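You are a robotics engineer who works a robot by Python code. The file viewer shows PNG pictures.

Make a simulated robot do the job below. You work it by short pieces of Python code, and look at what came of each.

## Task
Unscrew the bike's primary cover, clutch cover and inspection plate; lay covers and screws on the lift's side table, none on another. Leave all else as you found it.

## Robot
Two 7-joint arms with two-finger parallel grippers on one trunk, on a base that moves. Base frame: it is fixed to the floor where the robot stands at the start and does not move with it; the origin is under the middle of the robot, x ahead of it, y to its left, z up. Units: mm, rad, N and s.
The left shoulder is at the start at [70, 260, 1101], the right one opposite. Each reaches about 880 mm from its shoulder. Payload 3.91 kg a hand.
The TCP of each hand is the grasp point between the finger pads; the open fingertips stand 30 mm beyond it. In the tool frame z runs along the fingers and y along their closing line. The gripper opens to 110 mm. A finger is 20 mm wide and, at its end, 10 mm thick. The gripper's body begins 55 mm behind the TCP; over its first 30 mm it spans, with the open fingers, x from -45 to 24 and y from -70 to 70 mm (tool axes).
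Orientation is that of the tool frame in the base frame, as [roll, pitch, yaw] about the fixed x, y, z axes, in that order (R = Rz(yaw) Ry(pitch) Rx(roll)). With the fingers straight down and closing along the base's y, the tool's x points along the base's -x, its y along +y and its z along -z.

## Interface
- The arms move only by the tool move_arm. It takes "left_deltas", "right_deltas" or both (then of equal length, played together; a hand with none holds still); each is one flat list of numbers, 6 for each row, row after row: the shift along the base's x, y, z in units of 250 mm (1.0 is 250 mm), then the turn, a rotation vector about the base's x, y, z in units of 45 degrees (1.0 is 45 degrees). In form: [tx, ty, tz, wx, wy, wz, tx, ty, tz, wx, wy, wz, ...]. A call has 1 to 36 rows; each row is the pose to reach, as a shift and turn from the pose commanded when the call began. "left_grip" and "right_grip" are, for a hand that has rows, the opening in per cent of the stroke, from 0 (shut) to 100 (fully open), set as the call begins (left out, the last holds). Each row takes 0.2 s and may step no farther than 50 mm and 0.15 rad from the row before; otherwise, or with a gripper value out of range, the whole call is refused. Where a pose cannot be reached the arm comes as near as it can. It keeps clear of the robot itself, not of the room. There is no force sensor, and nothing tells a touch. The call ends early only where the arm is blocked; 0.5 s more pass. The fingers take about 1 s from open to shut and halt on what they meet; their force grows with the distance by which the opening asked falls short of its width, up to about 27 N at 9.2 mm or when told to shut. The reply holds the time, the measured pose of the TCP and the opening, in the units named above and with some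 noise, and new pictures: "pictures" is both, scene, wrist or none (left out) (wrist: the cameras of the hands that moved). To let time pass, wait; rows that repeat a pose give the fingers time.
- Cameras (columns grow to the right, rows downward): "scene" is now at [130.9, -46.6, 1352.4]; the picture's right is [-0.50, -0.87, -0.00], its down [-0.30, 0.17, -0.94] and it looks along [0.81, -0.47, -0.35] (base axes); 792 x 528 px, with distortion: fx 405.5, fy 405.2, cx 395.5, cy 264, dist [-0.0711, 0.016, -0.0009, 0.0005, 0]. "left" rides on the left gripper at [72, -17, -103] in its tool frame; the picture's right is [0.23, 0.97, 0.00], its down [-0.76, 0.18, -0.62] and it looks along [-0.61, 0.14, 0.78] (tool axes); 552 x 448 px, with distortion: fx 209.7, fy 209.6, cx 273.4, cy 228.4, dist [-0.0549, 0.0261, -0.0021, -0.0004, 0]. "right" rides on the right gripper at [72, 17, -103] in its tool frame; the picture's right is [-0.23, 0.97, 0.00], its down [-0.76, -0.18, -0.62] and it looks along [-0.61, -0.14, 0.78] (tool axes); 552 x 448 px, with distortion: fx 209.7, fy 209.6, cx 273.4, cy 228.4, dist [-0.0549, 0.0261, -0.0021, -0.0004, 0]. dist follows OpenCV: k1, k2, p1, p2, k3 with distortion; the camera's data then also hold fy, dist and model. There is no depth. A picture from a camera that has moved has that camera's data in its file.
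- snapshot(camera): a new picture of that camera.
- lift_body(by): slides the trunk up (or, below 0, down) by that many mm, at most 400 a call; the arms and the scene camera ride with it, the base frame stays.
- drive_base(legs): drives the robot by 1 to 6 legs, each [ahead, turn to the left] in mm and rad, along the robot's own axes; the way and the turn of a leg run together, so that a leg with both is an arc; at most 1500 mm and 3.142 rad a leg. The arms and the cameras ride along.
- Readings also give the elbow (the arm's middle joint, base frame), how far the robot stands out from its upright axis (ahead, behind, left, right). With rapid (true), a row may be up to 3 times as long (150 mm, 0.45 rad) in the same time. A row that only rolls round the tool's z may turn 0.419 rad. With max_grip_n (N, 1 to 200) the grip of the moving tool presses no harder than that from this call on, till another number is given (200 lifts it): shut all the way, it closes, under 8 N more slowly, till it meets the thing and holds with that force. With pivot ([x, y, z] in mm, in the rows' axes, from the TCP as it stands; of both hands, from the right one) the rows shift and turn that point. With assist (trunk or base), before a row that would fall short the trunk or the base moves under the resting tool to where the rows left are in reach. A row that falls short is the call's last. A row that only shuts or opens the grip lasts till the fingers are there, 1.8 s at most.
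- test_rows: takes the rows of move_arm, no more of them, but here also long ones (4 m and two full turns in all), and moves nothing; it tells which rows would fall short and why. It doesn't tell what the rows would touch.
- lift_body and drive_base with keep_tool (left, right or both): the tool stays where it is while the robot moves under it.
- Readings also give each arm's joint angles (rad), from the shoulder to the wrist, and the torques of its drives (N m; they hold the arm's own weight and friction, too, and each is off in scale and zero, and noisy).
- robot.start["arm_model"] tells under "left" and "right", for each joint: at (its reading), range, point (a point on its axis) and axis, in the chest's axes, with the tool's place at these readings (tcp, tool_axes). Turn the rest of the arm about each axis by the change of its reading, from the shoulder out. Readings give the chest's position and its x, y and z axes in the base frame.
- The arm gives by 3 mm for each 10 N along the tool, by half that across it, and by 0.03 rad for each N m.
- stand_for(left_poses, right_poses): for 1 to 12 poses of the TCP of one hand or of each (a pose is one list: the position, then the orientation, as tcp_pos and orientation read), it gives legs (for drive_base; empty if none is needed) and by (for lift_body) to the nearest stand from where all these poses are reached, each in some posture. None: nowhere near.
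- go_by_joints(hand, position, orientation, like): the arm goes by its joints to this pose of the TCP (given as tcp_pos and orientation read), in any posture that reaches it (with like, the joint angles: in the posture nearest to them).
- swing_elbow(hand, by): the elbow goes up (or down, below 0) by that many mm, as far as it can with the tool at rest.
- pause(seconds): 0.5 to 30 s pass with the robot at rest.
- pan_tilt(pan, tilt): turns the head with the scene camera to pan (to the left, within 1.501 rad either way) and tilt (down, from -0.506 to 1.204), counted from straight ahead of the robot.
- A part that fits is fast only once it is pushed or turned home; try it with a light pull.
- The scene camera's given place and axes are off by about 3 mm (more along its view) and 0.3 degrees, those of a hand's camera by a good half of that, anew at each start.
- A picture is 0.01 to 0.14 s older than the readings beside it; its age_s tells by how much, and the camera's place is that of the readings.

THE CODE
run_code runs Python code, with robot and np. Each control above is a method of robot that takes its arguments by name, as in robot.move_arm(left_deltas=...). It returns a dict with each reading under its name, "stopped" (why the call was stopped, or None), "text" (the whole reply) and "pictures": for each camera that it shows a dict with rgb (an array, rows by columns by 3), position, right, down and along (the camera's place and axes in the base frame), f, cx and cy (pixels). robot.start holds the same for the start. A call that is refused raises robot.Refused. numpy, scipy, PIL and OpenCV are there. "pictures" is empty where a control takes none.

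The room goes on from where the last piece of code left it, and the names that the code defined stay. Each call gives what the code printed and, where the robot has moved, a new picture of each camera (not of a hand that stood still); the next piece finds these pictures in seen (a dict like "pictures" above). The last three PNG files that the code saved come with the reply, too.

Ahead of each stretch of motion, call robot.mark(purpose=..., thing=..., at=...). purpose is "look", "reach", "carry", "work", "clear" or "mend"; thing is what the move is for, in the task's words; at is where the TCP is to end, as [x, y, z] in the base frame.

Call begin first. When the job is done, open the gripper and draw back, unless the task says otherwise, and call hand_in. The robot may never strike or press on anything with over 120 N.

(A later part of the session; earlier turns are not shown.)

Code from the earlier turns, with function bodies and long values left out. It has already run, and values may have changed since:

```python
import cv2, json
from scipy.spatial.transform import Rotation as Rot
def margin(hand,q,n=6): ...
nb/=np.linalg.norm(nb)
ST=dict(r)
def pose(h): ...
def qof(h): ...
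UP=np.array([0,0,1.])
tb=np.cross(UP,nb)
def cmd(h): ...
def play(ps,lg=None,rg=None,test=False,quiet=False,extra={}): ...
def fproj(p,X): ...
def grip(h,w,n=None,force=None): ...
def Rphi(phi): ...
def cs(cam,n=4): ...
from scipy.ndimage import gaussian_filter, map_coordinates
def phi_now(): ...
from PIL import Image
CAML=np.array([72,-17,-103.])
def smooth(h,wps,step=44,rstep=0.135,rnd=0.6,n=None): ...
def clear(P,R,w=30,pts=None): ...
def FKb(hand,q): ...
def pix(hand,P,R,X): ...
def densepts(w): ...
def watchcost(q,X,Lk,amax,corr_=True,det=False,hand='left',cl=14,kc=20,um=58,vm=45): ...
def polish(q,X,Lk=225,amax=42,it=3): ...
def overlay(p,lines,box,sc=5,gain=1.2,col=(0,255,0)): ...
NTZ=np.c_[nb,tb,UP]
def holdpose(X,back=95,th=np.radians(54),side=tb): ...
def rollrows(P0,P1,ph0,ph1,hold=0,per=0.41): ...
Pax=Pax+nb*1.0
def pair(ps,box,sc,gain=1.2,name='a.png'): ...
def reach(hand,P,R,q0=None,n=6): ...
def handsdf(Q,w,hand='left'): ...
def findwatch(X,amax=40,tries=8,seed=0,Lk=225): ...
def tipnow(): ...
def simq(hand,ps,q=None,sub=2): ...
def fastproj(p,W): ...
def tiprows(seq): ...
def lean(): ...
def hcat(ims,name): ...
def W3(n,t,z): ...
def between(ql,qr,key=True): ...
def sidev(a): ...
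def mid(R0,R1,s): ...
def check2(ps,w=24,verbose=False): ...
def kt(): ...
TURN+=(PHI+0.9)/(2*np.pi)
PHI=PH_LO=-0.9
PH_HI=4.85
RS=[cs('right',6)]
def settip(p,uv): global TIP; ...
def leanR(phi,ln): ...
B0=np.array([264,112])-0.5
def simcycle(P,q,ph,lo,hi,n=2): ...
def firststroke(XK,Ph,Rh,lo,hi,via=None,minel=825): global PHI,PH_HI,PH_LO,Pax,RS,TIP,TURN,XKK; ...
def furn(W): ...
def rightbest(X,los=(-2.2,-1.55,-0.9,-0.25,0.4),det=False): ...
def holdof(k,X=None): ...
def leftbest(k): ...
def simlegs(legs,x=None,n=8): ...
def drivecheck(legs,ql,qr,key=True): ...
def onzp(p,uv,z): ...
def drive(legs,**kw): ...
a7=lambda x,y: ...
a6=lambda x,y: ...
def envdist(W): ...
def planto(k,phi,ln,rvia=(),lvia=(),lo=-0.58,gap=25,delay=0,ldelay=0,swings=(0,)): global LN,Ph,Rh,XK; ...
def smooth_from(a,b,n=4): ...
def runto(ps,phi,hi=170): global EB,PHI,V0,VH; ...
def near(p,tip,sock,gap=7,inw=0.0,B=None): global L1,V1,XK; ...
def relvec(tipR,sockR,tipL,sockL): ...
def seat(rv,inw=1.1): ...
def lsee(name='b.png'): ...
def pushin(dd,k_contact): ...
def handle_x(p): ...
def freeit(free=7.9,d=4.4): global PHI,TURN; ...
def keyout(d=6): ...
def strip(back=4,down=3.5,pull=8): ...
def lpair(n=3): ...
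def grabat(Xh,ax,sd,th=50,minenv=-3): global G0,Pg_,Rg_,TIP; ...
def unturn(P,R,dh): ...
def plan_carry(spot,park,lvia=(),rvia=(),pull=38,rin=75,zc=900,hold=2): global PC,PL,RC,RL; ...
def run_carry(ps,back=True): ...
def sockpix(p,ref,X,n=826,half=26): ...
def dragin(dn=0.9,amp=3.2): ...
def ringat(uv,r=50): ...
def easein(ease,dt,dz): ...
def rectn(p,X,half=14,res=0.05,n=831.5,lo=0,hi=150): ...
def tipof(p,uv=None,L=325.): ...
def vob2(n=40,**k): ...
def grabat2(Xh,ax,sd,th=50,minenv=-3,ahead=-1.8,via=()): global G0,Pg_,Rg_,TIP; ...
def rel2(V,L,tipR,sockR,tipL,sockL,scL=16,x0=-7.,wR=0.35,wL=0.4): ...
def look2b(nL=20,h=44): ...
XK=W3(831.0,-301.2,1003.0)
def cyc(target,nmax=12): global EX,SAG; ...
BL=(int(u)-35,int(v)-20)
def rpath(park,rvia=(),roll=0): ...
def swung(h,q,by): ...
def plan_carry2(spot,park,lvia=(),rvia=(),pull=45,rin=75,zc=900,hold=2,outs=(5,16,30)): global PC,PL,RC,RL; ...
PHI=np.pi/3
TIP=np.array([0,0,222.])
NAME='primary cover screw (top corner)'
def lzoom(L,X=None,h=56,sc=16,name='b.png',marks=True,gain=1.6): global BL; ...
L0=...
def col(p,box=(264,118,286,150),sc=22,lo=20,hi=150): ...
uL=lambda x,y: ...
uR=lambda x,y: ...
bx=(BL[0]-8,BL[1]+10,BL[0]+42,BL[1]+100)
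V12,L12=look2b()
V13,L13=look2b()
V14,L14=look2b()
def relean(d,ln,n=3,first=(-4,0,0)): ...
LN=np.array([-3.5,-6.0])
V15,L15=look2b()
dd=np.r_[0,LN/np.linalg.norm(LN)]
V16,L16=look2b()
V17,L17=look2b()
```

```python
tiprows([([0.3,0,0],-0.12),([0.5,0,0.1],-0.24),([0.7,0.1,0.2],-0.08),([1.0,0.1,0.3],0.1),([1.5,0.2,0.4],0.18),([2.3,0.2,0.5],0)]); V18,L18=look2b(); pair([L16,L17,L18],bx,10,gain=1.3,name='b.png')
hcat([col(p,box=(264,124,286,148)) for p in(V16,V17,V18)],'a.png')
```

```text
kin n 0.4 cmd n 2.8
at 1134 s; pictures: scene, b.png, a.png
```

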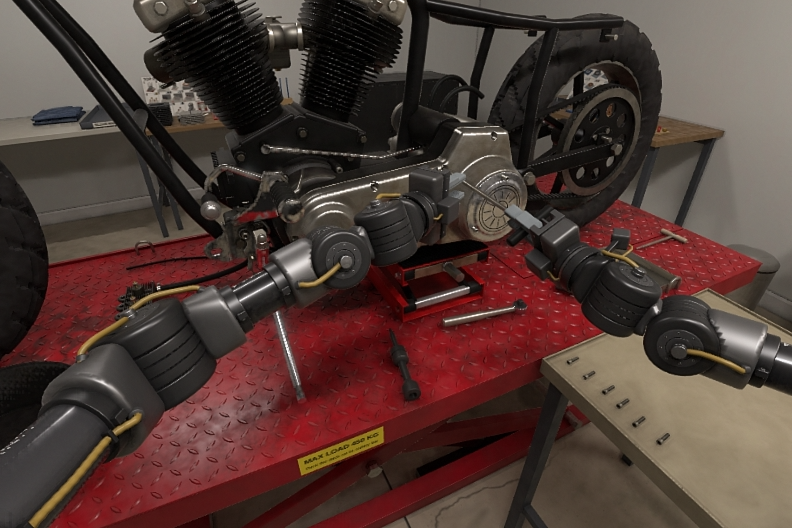

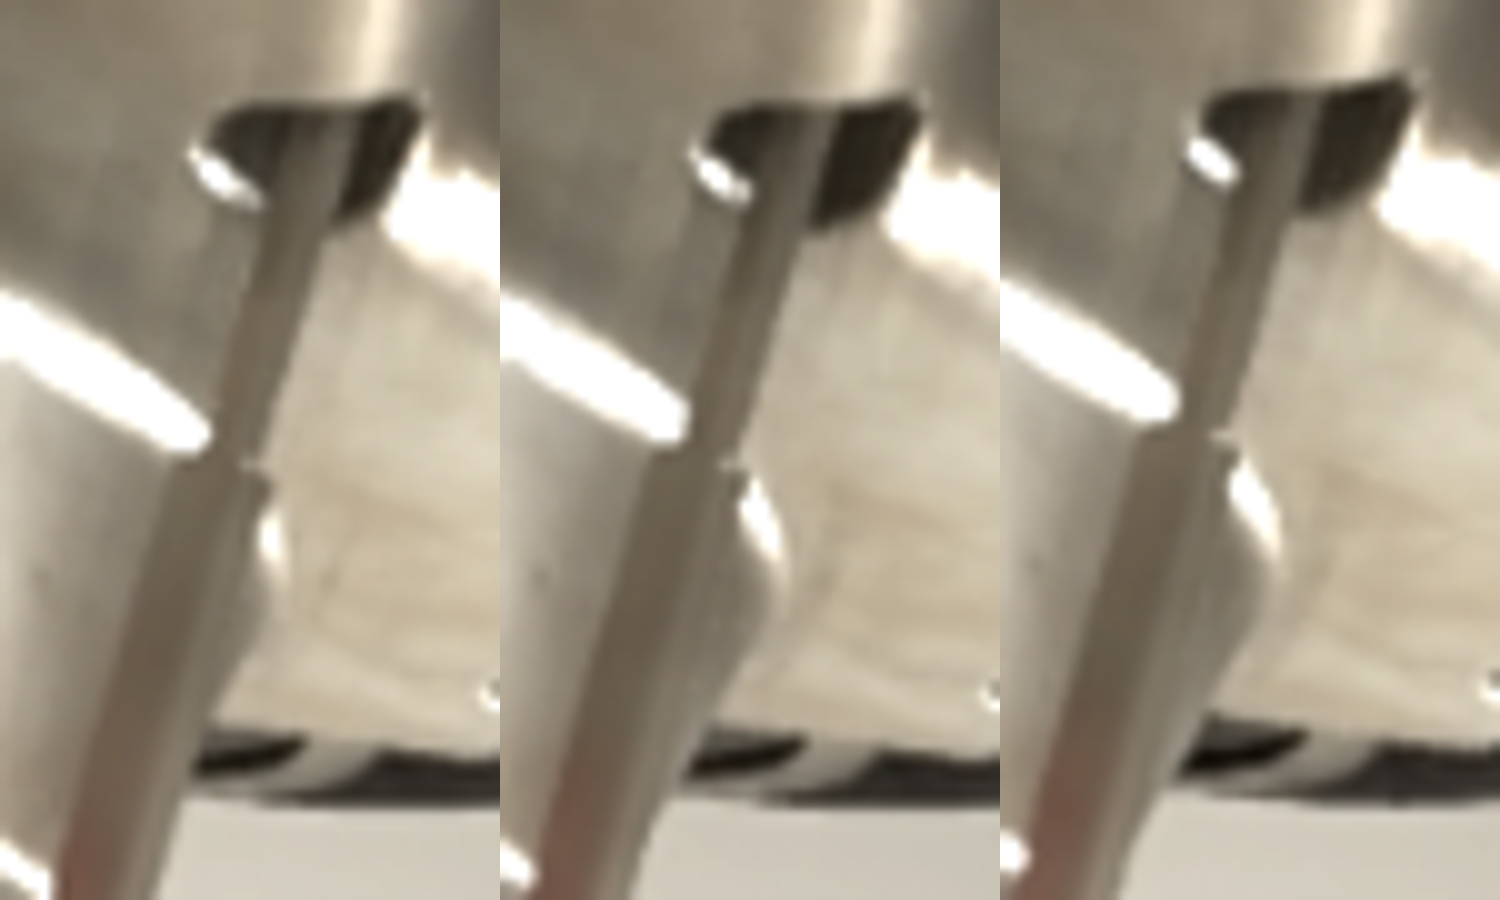

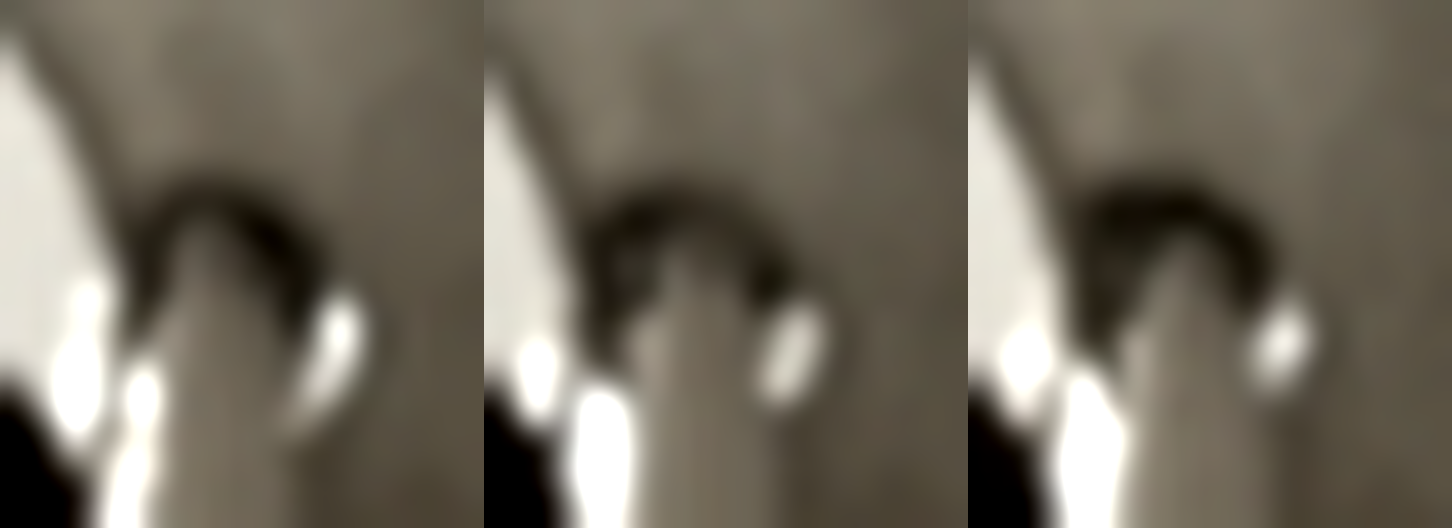

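```python
def allpics():
    out={}
    for k,v in list(globals().items()):
        if isinstance(v,dict) and 'rgb' in v and 'position' in v: out[k]=v
        elif isinstance(v,(list,tuple)):
            for i,x in enumerate(v):
                if isinstance(x,dict) and 'rgb' in x and 'position' in x: out[f'{k}[{i}]']=x
        elif isinstance(v,dict):
            for kk,x in v.items():
                if isinstance(x,dict) and 'rgb' in x and 'position' in x: out[f'{k}.{kk}']=x
    return out
AP=allpics(); cand=[]; seenpos=[]
for k,v in AP.items():
    try:
        d=(np.array(v['position'])-XK); 
        if d@np.array(v['along'])>0: continue
        uv=fproj(v,XK)[0]; dist=np.linalg.norm(d)
        if 10<uv[0]<v['rgb'].shape[1]-10 and 10<uv[1]<260 and dist<330 and all(np.linalg.norm(d-s)>12 for s in seenpos):
            seenpos.append(d); cand.append(k); print(k,v.get('cam'),uv.round(),round(dist),(d@NTZ).round())
    except Exception as e: pass
a=np.asarray(L0['rgb'],np.float32)[BL[1]+16:BL[1]+40,BL[0]+8:BL[0]+40]; a=cv2.resize(a,None,fx=24,fy=24,interpolation=cv2.INTER_CUBIC); Image.fromarray((np.clip(a/70,0,1)*255).astype(np.uint8)).save('a.png')
```

```text
seen.left None [291.  72.] 200 [-98. 174. -15.]
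A2 None [76. 82.] 306 [-240. -186.  -30.]
B1l left [158. 210.] 271 [-251.   65.  -77.]
LK.left left [ 16. 133.] 206 [-147.  106.  -97.]
g.CL1 left [316. 192.] 243 [-68. 221. -74.]
pics.G0 left [445. 194.] 248 [ -49.  163. -181.]
at 1134 s; pictures: a.png
```

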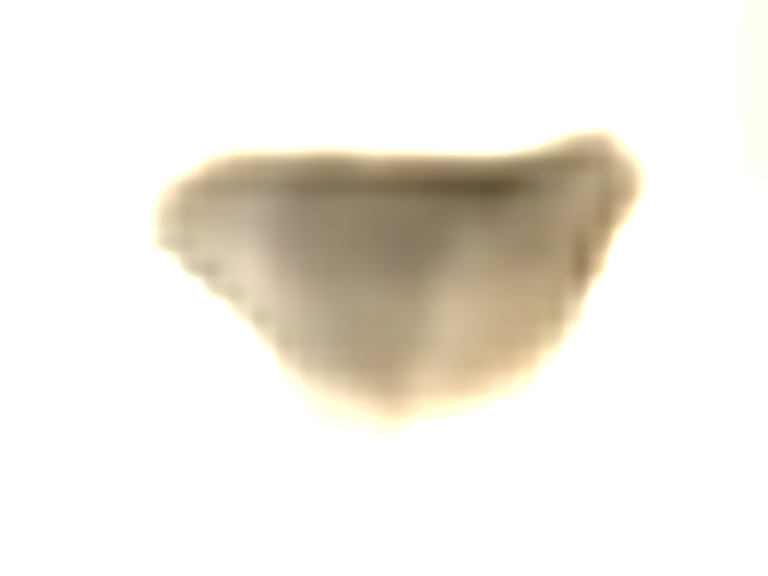

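```python
def watchsearch(X,pols=(30,36),azs=(-20,0,20,40),dists=(130,150,170),ths=(20,30,40,50),rolls=(0,),top=8,w=22):
    qr=qof('right'); Pr,Rr=pose('right'); K_=Pr+np.linspace(0,1,45)[:,None]*(Rr@TIP); out=[]; C=np.array([72,-17,-103.]); hp=densepts(w)
    for pol in pols:
      for az in azs:
        sd=sidev(az)
        for ds in dists:
          cam=X+ds*(-nb*np.cos(np.radians(pol))+sd*np.sin(np.radians(pol)))
          for th in ths:
           for a2 in(az-25,az,az+25):
            _,R=holdpose(X,back=70,th=np.radians(th),side=sidev(a2))
            for flip in(0,):
                P=cam-R@C; uv=pix('left',P,R,X[None])[0]
                if not(30<uv[0]<520 and 20<uv[1]<225): continue
                seg=cam+np.linspace(0.15,0.9,30)[:,None]*(X-cam)
                if handsdf((seg-P)@R,w).min()<5: continue
                kc=handsdf((K_-P)@R,w).min()-4.4
                if kc<8: continue
                ec=clear(P,R,pts=hp)[0]
                if ec<12: continue
                q=reach('left',P,R,qof('left'),n=1)
                if q is None: continue
                bt=between(q,qr)[0]; mg=margin('left',q,7)
                if bt<20 or mg<0.15: continue
                out.append((ds+0.35*np.linalg.norm(P-cmd('left')[0])+pol,pol,az,ds,th,a2,uv.round(),round(kc),round(ec),round(bt),round(mg,2),P,R))
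    out.sort(key=lambda x:x[0])
    for o in out[:top]: print(round(o[0]),o[1:-2],((o[-2]-X)@NTZ).round())
    return out
import time; t0=time.time(); WS=watchsearch(XK); print(len(WS),time.time()-t0,((cmd('left')[0]-XK)@NTZ).round())
```

```text
0 0.07831931114196777 [-108.   48.    1.]
at 1134 s; pictures: none, as the robot has not moved
```

```python
t0=time.time(); FW=findwatch(XK,amax=36,tries=6)
for c_,q_ in FW: print(round(c_,2),q_.round(2),watchcost(q_,XK,225,36,det=True),between(q_,qof('right')))
print(time.time()-t0,qof('left').round(2),cmd('left')[0].round(),cmd('left')[1].round(2))
```

```text
0.16801905632019043 [ 1.34  0.13 -1.19  1.21 -0.06 -0.48 -0.39] [ 774. -479. 1089.] [[ 0.81 -0.    0.58]
 [ 0.58  0.   -0.81]
 [ 0.    1.    0.  ]]
at 1134 s; pictures: none, as the robot has not moved
```

```python
t0=time.time(); FW=[]
for dq in(0,-0.6,-1.2,0.6,1.2,1.8):
    q0=qof('left').copy(); q0[6]+=dq; q_=polish(q0,XK,225,36,it=3); FW.append((watchcost(q_,XK,225,36),q_))
for c_,q_ in FW: print(round(c_,2),q_.round(2),watchcost(q_,XK,225,36,det=True),between(q_,qof('right')),((FKb('left',q_)[0]-XK)@NTZ).round())
print(time.time()-t0)
```

```text
1.76 [ 1.49  0.15 -1.39  1.34  0.17 -0.52 -0.88] {'mmpx': array([0.45, 0.86]), 'uv': (58, 45), 'ang': 51, 'env': 96, 'key': 67, 'hand': 25, 'mg': np.float64(0.55), 'P': array([ 715., -494., 1175.]), 'z': array([ 0.51, -0.84,  0.21]), 'x': array([0.64, 0.52, 0.56]), 'elbow': array([ 587.,  -30., 1083.]), 'pen': np.float64(15.27)} (60, 68) [-168.   40.   86.]
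1.74 [ 1.41  0.09 -1.18  1.29  0.   -0.5  -1.02] {'mmpx': array([0.44, 0.83]), 'uv': (58, 45), 'ang': 51, 'env': 96, 'key': 62, 'hand': 25, 'mg': np.float64(0.49), 'P': array([ 721., -503., 1175.]), 'z': array([ 0.51, -0.85,  0.15]), 'x': array([0.64, 0.49, 0.59]), 'elbow': array([ 579.,  -47., 1059.]), 'pen': np.float64(15.47)} (59, 68) [-163.   30.   86.]
1.0 [ 1.24  0.22 -1.4   1.37  0.09 -0.31 -2.16] {'mmpx': array([0.4 , 0.88]), 'uv': (58, 45), 'ang': 36, 'env': 111, 'key': 73, 'hand': 25, 'mg': np.float64(0.62), 'P': array([ 698., -481., 1002.]), 'z': array([ 0.37, -0.93,  0.01]), 'x': array([-0.22, -0.07,  0.97]), 'elbow': array([579.,   2., 993.]), 'pen': np.float64(0.0)} (52, 29) [-184.   54.  -86.]
0.61 [ 1.44 -0.02 -1.11  0.9   0.28 -0.52  1.83] {'mmpx': array([0.29, 0.53]), 'uv': (492, 45), 'ang': 34, 'env': 14, 'key': 61, 'hand': 48, 'mg': np.float64(0.38), 'P': array([ 846., -457., 1209.]), 'z': array([ 0.79, -0.56,  0.25]), 'x': array([-0.33, -0.72, -0.61]), 'elbow': array([ 562.,  -85., 1074.]), 'pen': 0.0} (77, 78) [-34.  64. 121.]
0.61 [ 1.33 -0.15 -0.92  0.9   0.55 -0.54  1.49] {'mmpx': array([0.29, 0.53]), 'uv': (492, 45), 'ang': 28, 'env': 32, 'key': 50, 'hand': 28, 'mg': np.float64(0.25), 'P': array([ 832., -451., 1206.]), 'z': array([ 0.86, -0.42,  0.29]), 'x': array([-0.22, -0.81, -0.54]), 'elbow': array([ 534., -123., 1039.]), 'pen': 0.0} (60, 68) [-48.  72. 117.]
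0.48 [ 1.44 -0.15 -0.86  0.58 -0.14  0.1   0.68] {'mmpx': array([0.2 , 0.42]), 'uv': (491, 46), 'ang': 33, 'env': 17, 'key': 26, 'hand': 25, 'mg': np.float64(0.26), 'P': array([ 805., -535., 1167.]), 'z': array([ 0.41, -0.89,  0.2 ]), 'x': array([ 0.28, -0.09, -0.96]), 'elbow': array([ 541., -123., 1079.]), 'pen': 0.0} (53, 44) [-82. -10.  78.]
16.471217155456543
at 1134 s; pictures: none, as the robot has not moved
```

```python
qw=FW[-1][1]; Pw_,Rw_,_=FKb('left',qw); P0,R0=cmd('left'); print(((Pw_+Rw_@CAML-XK)@NTZ).round(),np.degrees(Rot.from_matrix(Rw_@R0.T).magnitude()))
Pr,Rr=cmd('right')
for via in([-115,55,55],[-110,45,70],[-125,50,60]):
    pl=smooth('left',[(XK+NTZ@np.array(via,float),mid(R0,Rw_,0.45)),(Pw_,Rw_)],rnd=1.0); N=len(pl)
    rr=[(Pr-nb*d,Rr) for d in (4,8,10)]; rr+=[rr[-1]]*(N-3); ps={'left':pl,'right':rr}; c=check2(ps)
```

```text
[-111.   71.  -15.] 80.07041464056992
rows 12 {'arms': 55.0, 'key-hand': 21.0, 'left-env': 17.0, 'forearm': 46.0, 'tip-env': -14.0, 'mgL': 0.21, 'mgR': 0.75, 'elbowR': 1046.0} qL [ 1.4  -0.19 -0.58  0.55 -0.27  0.06  0.41] qR [ 1.35  0.77 -1.52  1.77  0.3  -0.44 -0.78]
rows 12 {'arms': 56.0, 'key-hand': 20.0, 'left-env': 17.0, 'forearm': 49.0, 'tip-env': -14.0, 'mgL': 0.21, 'mgR': 0.75, 'elbowR': 1046.0} qL [ 1.4  -0.2  -0.57  0.55 -0.27  0.06  0.4 ] qR [ 1.35  0.77 -1.52  1.77  0.3  -0.44 -0.78]
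rows 12 {'arms': 53.0, 'key-hand': 20.0, 'left-env': 17.0, 'forearm': 52.0, 'tip-env': -14.0, 'mgL': 0.21, 'mgR': 0.75, 'elbowR': 1046.0} qL [ 1.4  -0.19 -0.58  0.55 -0.27  0.06  0.41] qR [ 1.35  0.77 -1.52  1.77  0.3  -0.44 -0.78]
at 1134 s; pictures: none, as the robot has not moved
```

```python
pl=smooth('left',[(XK+NTZ@np.array([-115,55,55.]),mid(R0,Rw_,0.45)),(Pw_,Rw_)],rnd=1.0); N=len(pl)
rr=[(Pr-nb*d+UP*d*0.1,Rr) for d in (4,8,10)]; rr+=[rr[-1]]*(N-3); ps={'left':pl,'right':rr}
if 'short' not in play(ps,test=True)['text']:
    robot.mark(purpose='look',thing='socket of the '+NAME,at=[float(v) for v in Pw_]); play(ps)
    W0=cs('left',20); print(fproj(W0,XK))
    def wview(p,X=None,half=11,res=0.03,n=830,gain=1.0,hi=140):
        X=XK if X is None else X; g_=np.arange(-half,half,res); A,B=np.meshgrid(-g_,-g_); W=X+(n-X@nb)*nb+A[...,None]*tb+B[...,None]*UP
        uv=fastproj(p,W); im=np.asarray(p['rgb'],np.float32); a=np.stack([map_coordinates(im[...,c],[uv[...,1],uv[...,0]],order=3) for c in range(3)],-1)
        return Image.fromarray((np.clip(a/hi,0,1)**0.75*255).astype(np.uint8))
    u,v=fproj(W0,XK)[0]; hcat([wview(W0),overlay(W0,[],(int(u)-45,max(0,int(v)-35),min(552,int(u)+45),max(0,int(v)-35)+90),8,gain=1.8)],'a.png')
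```

```text
every row is in reach
left t 1137.6 pos [ 805.8 -535.  1167.7] err [0.9 0.  0.9] rot err [-0.003  0.002 -0.001] w 21.6 q [ 1.4  -0.2  -0.56  0.55 -0.28  0.06  0.4 ]
right t 1137.6 pos [ 659.8 -552.5 1063.4] err [-0.8  2.4 -0.6] rot err [-0.002  0.    -0.002] w 16.2 q [ 1.36  0.77 -1.55  1.77  0.31 -0.45 -0.78]
[[490.498  33.816]]
at 1138 s; pictures: scene, right, left, a.png
```

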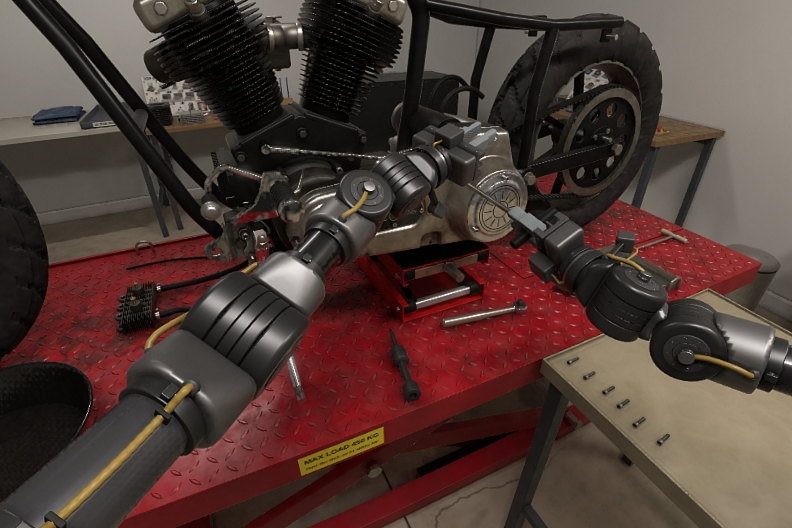

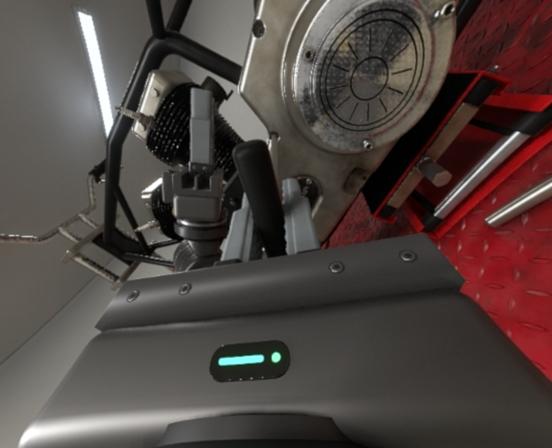

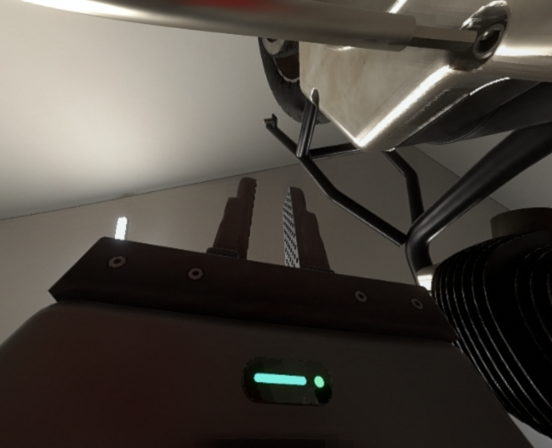

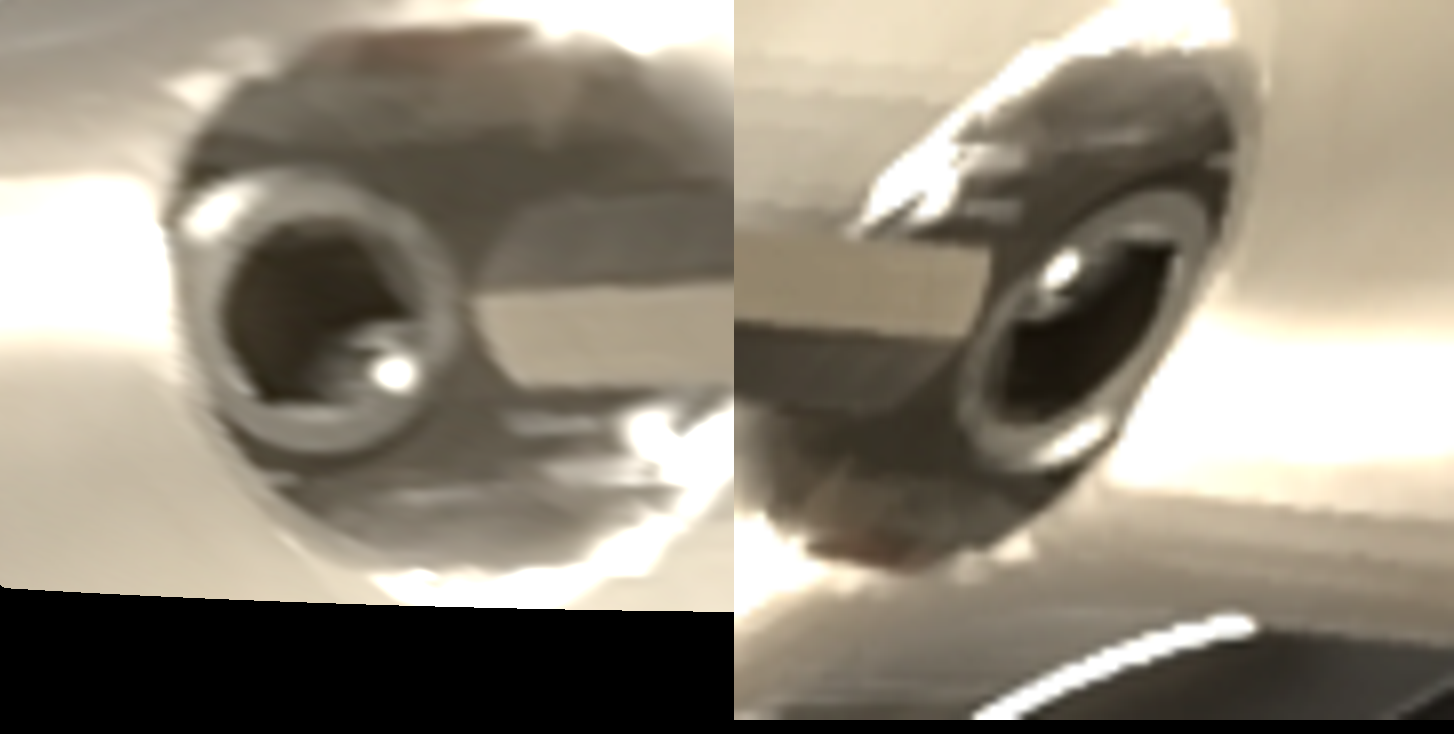

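```python
robot.mark(purpose='reach',thing=NAME+' with the key',at=[float(v) for v in XK-nb*222])
XV=XK+tb*1.4+UP*1.6
def wlook(n=12):
    p=cs('left',n); print('kin n',((kt()-XK)@nb).round(1),'cmd n',((tipnow()-XK)@nb).round(1)); I=wview(p,XV,half=7.5,res=0.025); WH.append(I); hcat(WH[-3:],'a.png'); return p
WH=[wview(W0,XV,half=7.5,res=0.025)]
d=np.array([7.5,0.6,1.3]); tiprows([(d*[0.45,0.8,0.8],0),(d*[0.85,1,1],0),(d,0)]); W1=wlook()
```

```text
kin n -0.8 cmd n 0.3
at 1139 s; pictures: scene, right, a.png
```

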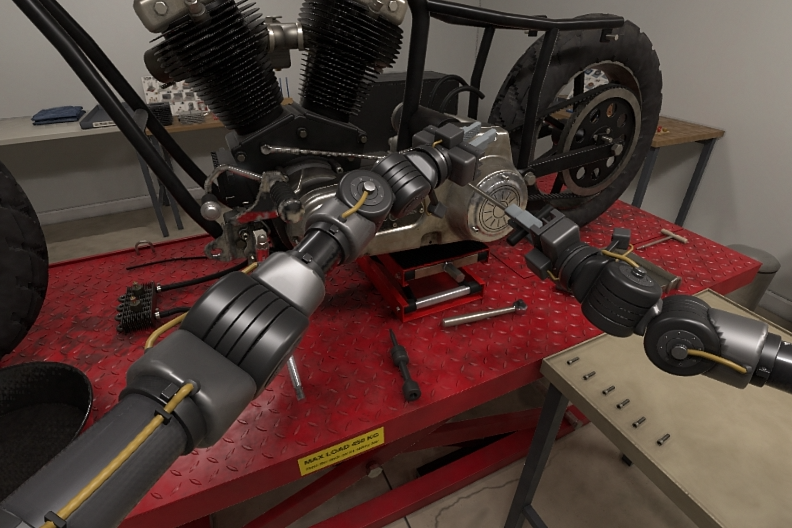

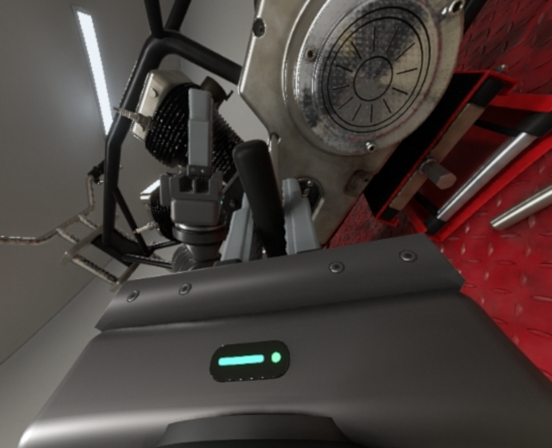

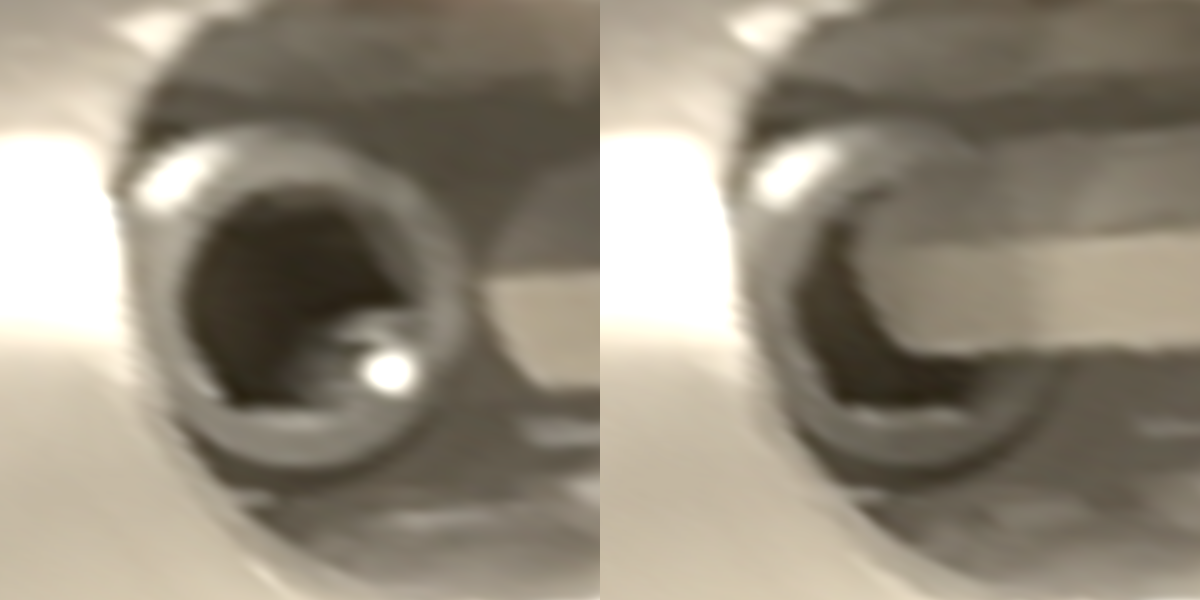

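```python
tiprows([([-0.3,0.7,-0.5],0),([0,0.95,-0.75],0)]); W2=wlook()
```

```text
kin n 0.1 cmd n 0.3
at 1140 s; pictures: scene, a.png
```

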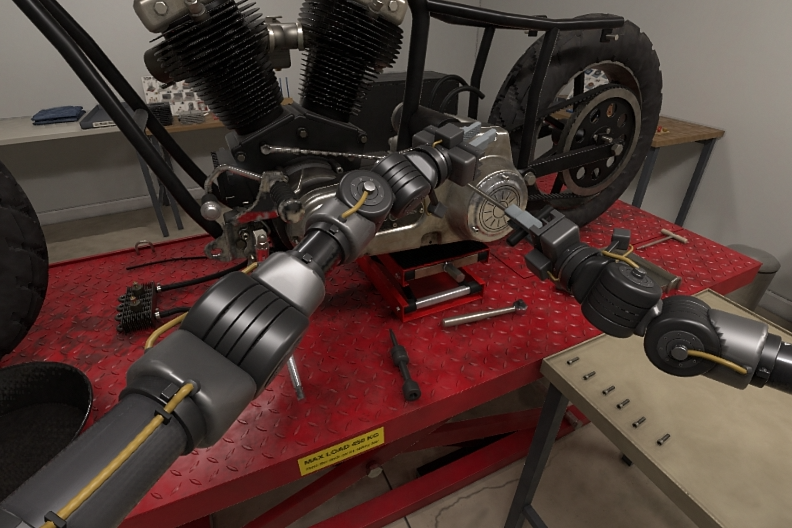

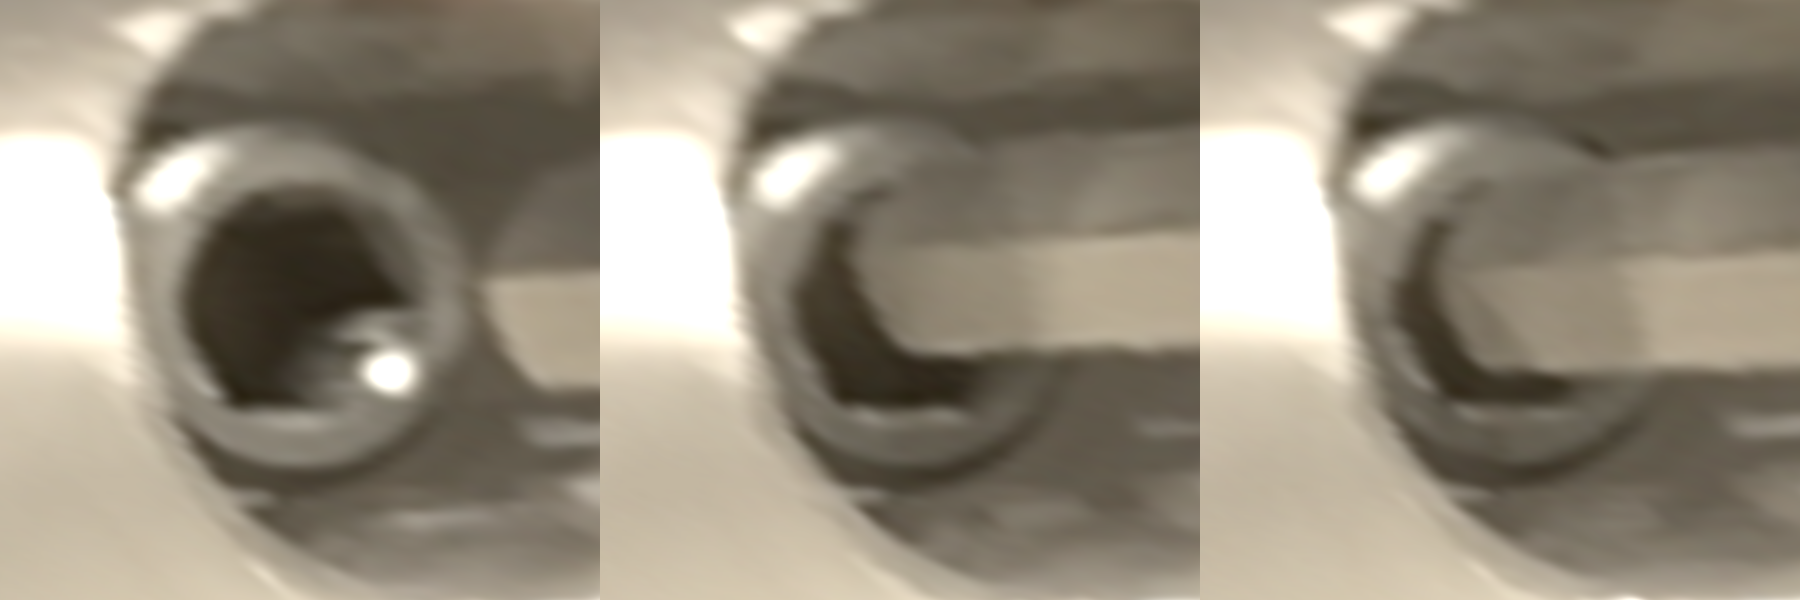

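```python
robot.mark(purpose='work',thing='seat the key in the '+NAME,at=[float(v) for v in XK-nb*218])
tiprows([([0,0.35,-0.45],0),([1.2,0.35,-0.5],0)]); W3_=wlook()
```

```text
kin n 1.4 cmd n 1.5
at 1140 s; pictures: scene, a.png
```

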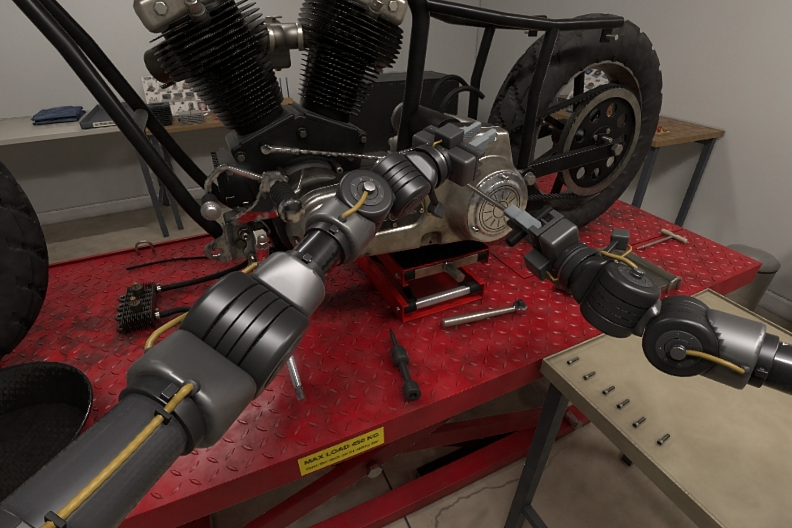

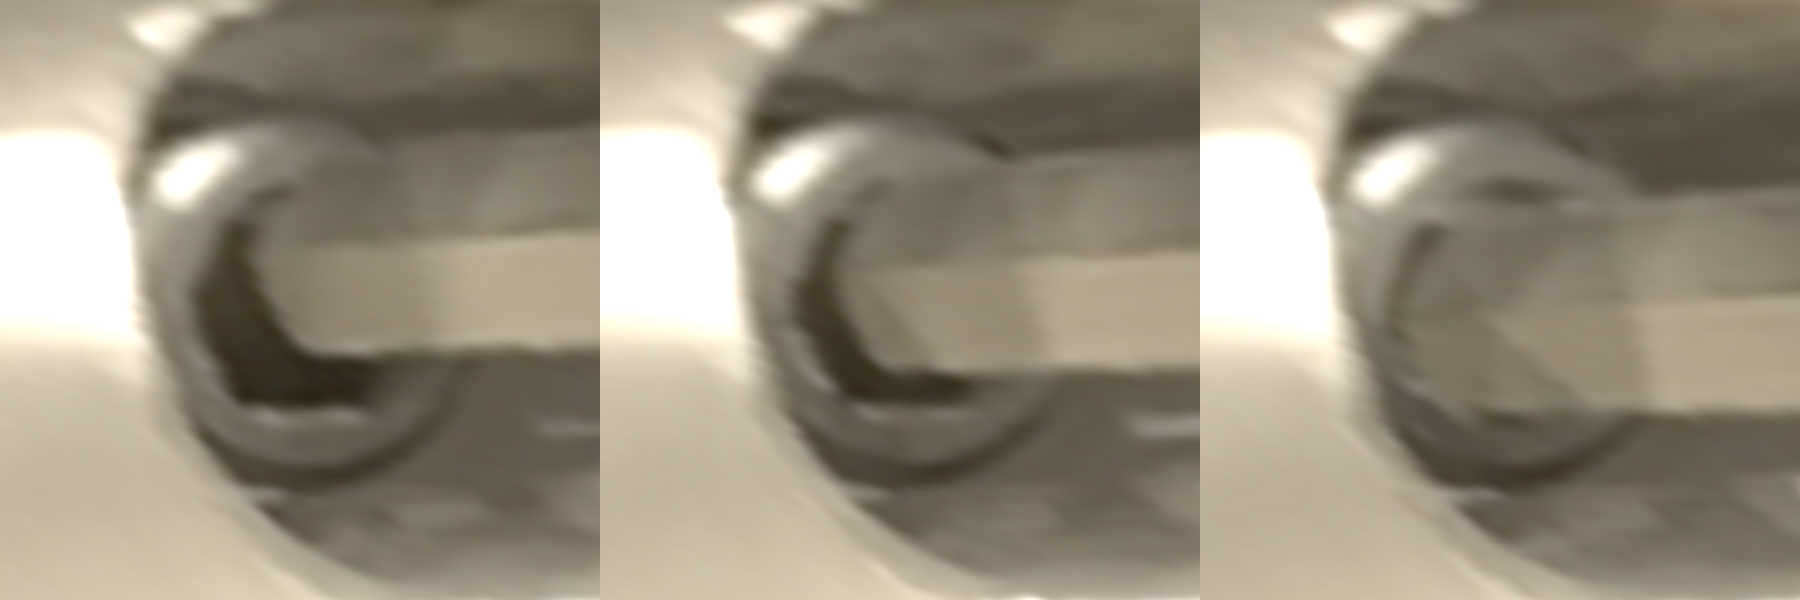

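```python
tiprows([([-0.6,0,0.3],0),([0,0,0.35],0),([1.3,0,0.35],0)]); W4=wlook()
```

```text
kin n 3.0 cmd n 2.8
at 1141 s; pictures: scene, a.png
```

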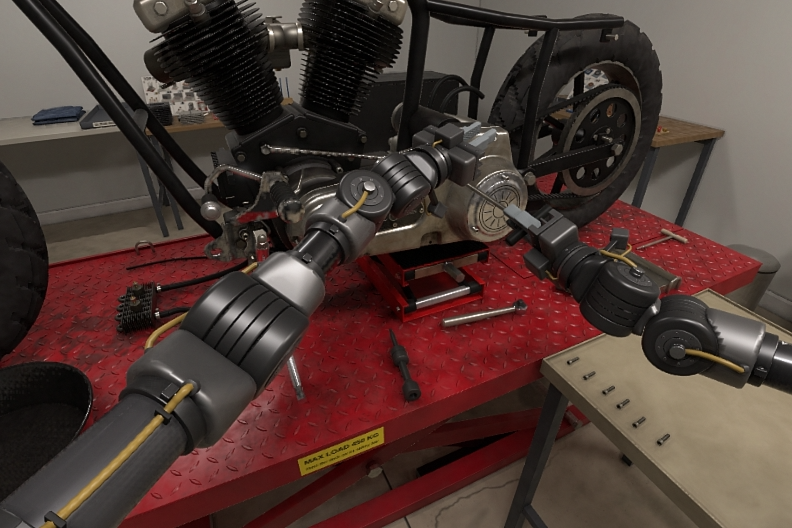

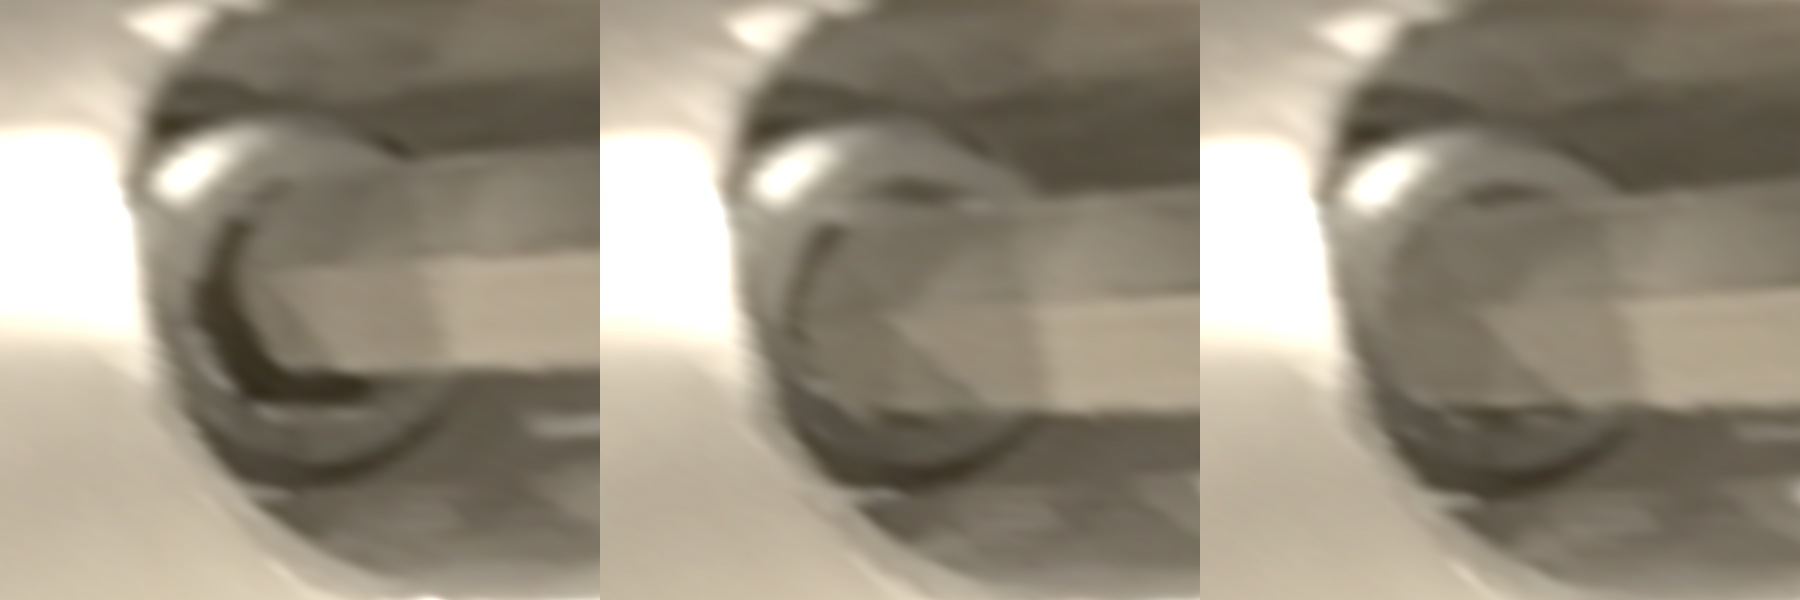

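```python
relean([3.0,0,0],np.array([-1.2,-1.5]),n=2,first=(1,0,0)); W5=wlook(); print(((tipnow()-XK)@NTZ).round(1),((kt()-XK)@NTZ).round(1),((XV-XK)@NTZ))
pair([W3_,W5],(380,5,530,80),6,gain=1.7,name='b.png')
for h in('right','left'):
    P,R=cmd(h); Pq,Rq=pose(h); print(((P-Pq)@NTZ).round(2),(Rot.from_matrix(R@Rq.T).as_rotvec()@NTZ).round(4))
```

```text
kin n 3.6 cmd n 5.8
[ 5.8  0.2 -1. ] [ 3.6  0.4 -1. ] [-0.   1.4  1.6]
[ 2.16  0.36 -0.12] [ 0.001 -0.    -0.002]
[-0.52  0.44 -1.07] [ 0.002 -0.002  0.003]
at 1142 s; pictures: scene, right, a.png, b.png
```

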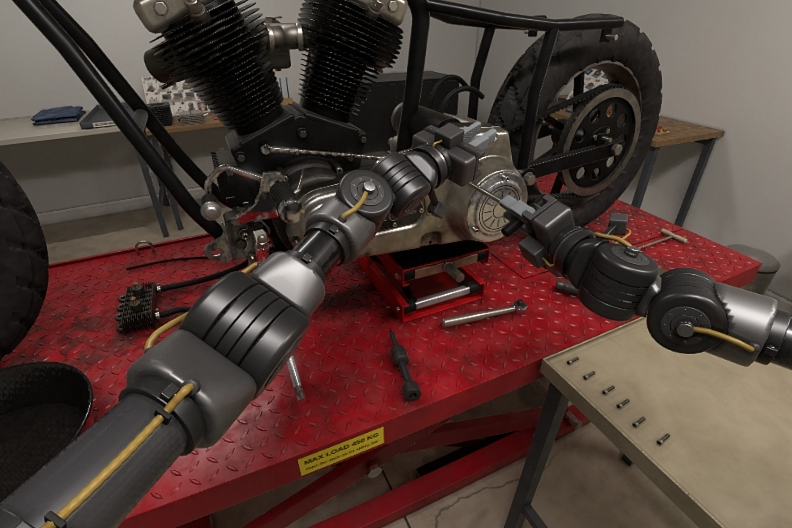

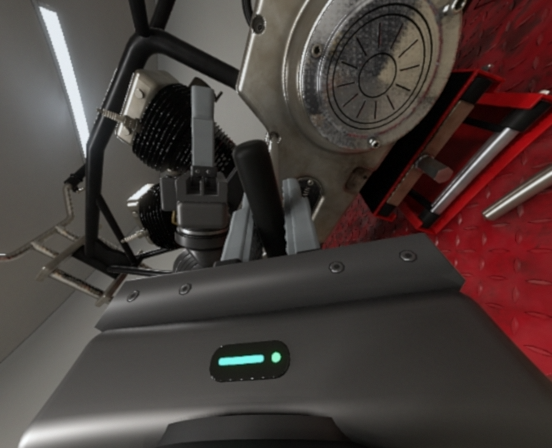

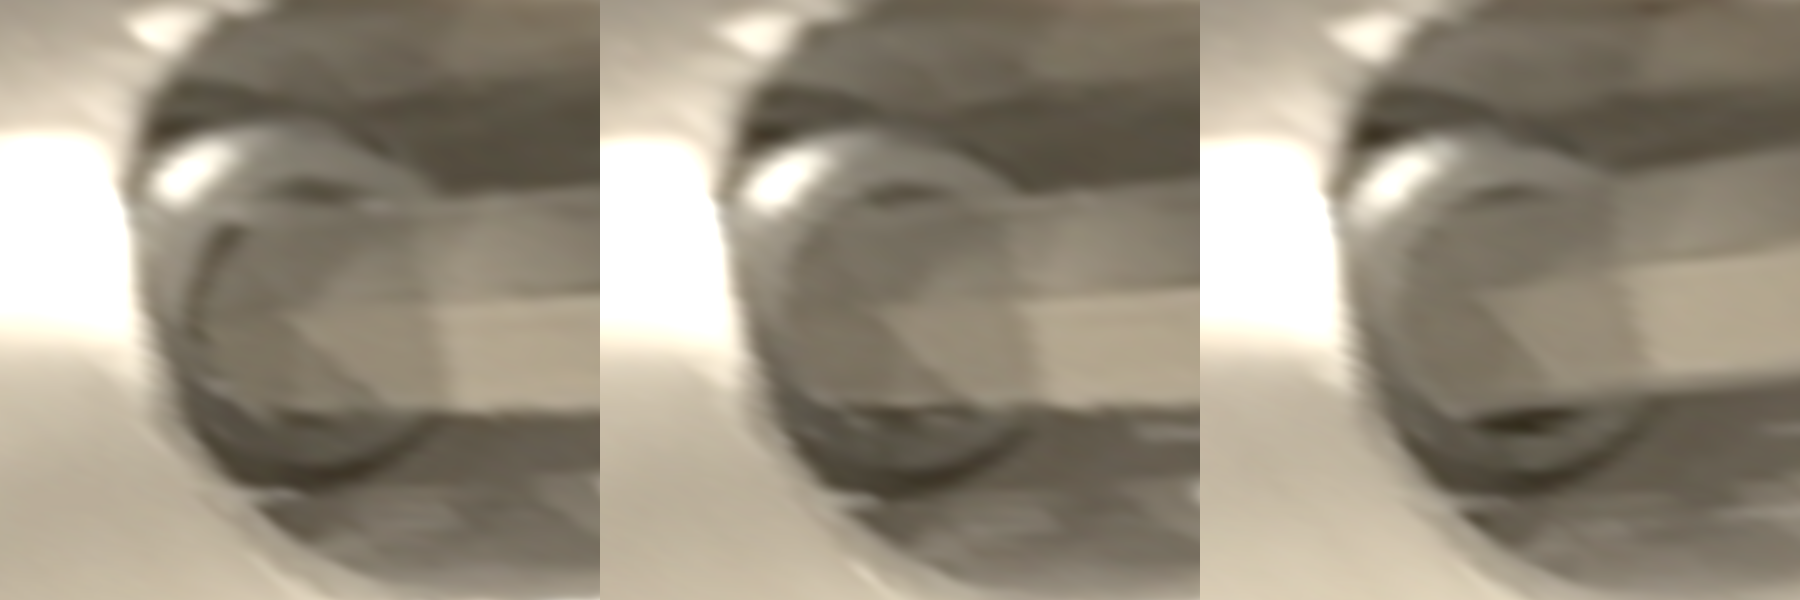

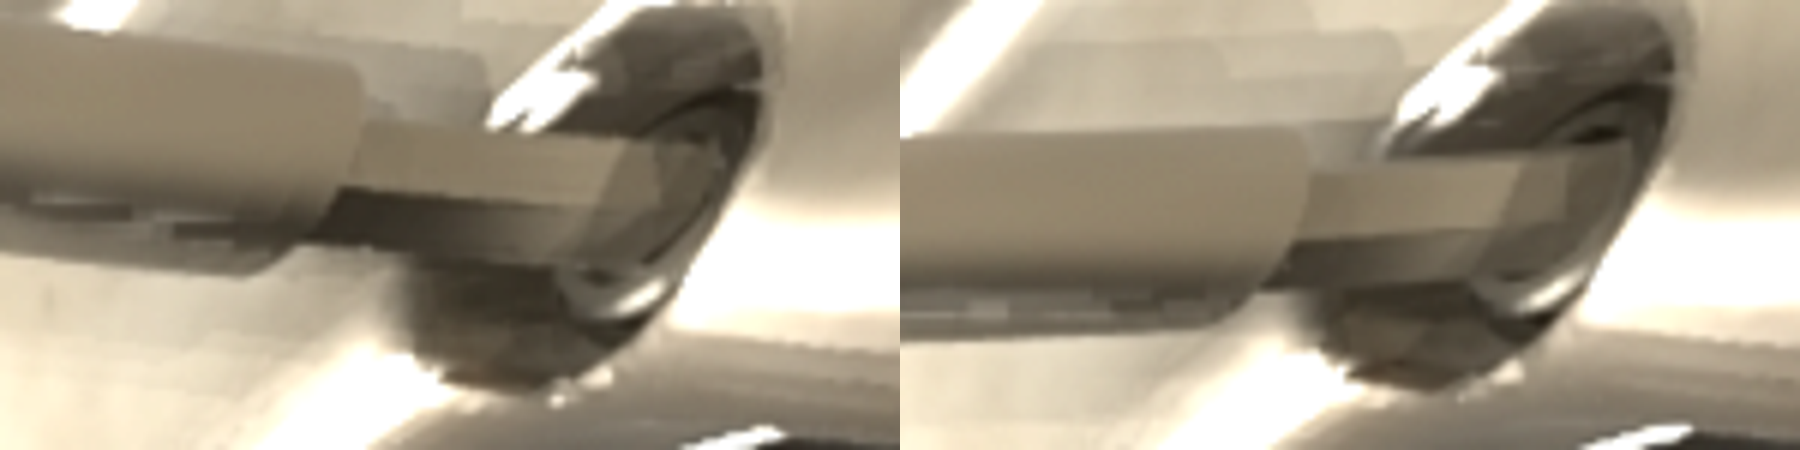

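```python
def firststroke2(XK,Ph,Rh,lo,hi,via,minel=825,dry=False):
    global PHI,TIP,PH_HI,PH_LO,Pax,TURN,XKK,RS
    XKK=XK; Pax=XK+nb*(4.3+2.0-222); PH_LO,PH_HI=lo,hi
    rr=smooth('right',[(Pax,Rphi(PHI-0.25))],n=3)+rollrows(Pax,Pax,PHI-0.25,PH_LO)
    pl=smooth('left',via+[(Ph,Rh)],rnd=0.6); N=max(len(pl),len(rr)); rr+=[rr[-1]]*(N-len(rr)); pl=[cmd('left')]*(N-len(pl))+pl
    ps={'left':pl,'right':rr}; T0=TIP; TIP=np.array([0,0,222.]); c=check2(ps,verbose=dry); TIP=T0
    s=simcycle(Pax,simq('right',rr)[-1],lo,lo,hi); print(s)
    if dry or c[1]<1 or c[2]<6 or c[6]<0.05 or c[5]<0.05 or s['elbow'][2]<minel or s['mg']<0.1: print('NOT MOVED'); return False
    if 'short' in play(ps,test=True)['text']: return False
    robot.mark(purpose='work',thing='unscrew '+NAME,at=[float(v) for v in Pax-nb*10])
    r=play(ps,lg=26,quiet=True); TURN=(PHI-PH_LO-0.16)/(2*np.pi); PHI=PH_LO; TIP=np.array([0,0,222.]); RS=[cs('right',6)]
    if r['stopped']: return False
    grip('left',0,force=4); return 7<ST['left_gripper_width']<10
XK=W3(831.2,-600.0,1089.4); Ph,Rh=holdof('topcorner',XK); Ph=Ph+UP*0.2; Rl=cmd('left')[1]
via=[(XK+NTZ@np.array([-105,52,52.]),mid(Rl,Rh,0.6)),(Ph-Rh[:,2]*52+UP*2,Rh)]
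ok=firststroke2(XK,Ph,Rh,-1.15,4.6,via); print(ok,TURN,ST['left_gripper_width'])
SAGD=tb; SAG=3; EX=0; LS=[cs('left',6)]
if ok: print(cyc(2.35))
LS.append(cs('left',4)); lpair(2)
```

```text
rows 13 {'arms': 25.0, 'key-hand': 7.0, 'left-env': 20.0, 'forearm': 43.0, 'tip-env': -21.0, 'mgL': 0.25, 'mgR': 0.41, 'elbowR': 1078.0} qL [ 1.39 -0.02 -1.18  0.86 -0.06 -0.3  -0.41] qR [ 1.79  0.7  -2.    1.79  0.25 -0.57 -2.6 ]
{'elbow': array([ 166., -689.,  951.]), 'mg': 0.56, 'j7': (np.float64(-2.59), np.float64(2.6))}
every row is in reach
left t 1147.3 pos [ 807.  -517.2 1090.6] err [1.8 0.2 1. ] rot err [ 0.003  0.008 -0.002] w 8.1 q [ 1.39 -0.02 -1.18  0.87 -0.06 -0.3  -0.4 ]
True 0.32423006032764307 8.1
t 1156.5 turns 1.32 elbow 956 1170 w 16.1 8.1 j7 2.618 -2.592 mg 0.54 lag [2.7 1.3 0.7] hx 39.5 edge -0.7 sag 2.3
t 1165.8 turns 2.32 elbow 961 1166 w 15.7 8.1 j7 2.637 -2.588 mg 0.53 lag [ 2.9  0.6 -0.2] hx 42.5 edge 0.1 sag 3.0
True
at 1166 s; pictures: scene, right, left, a.png
```

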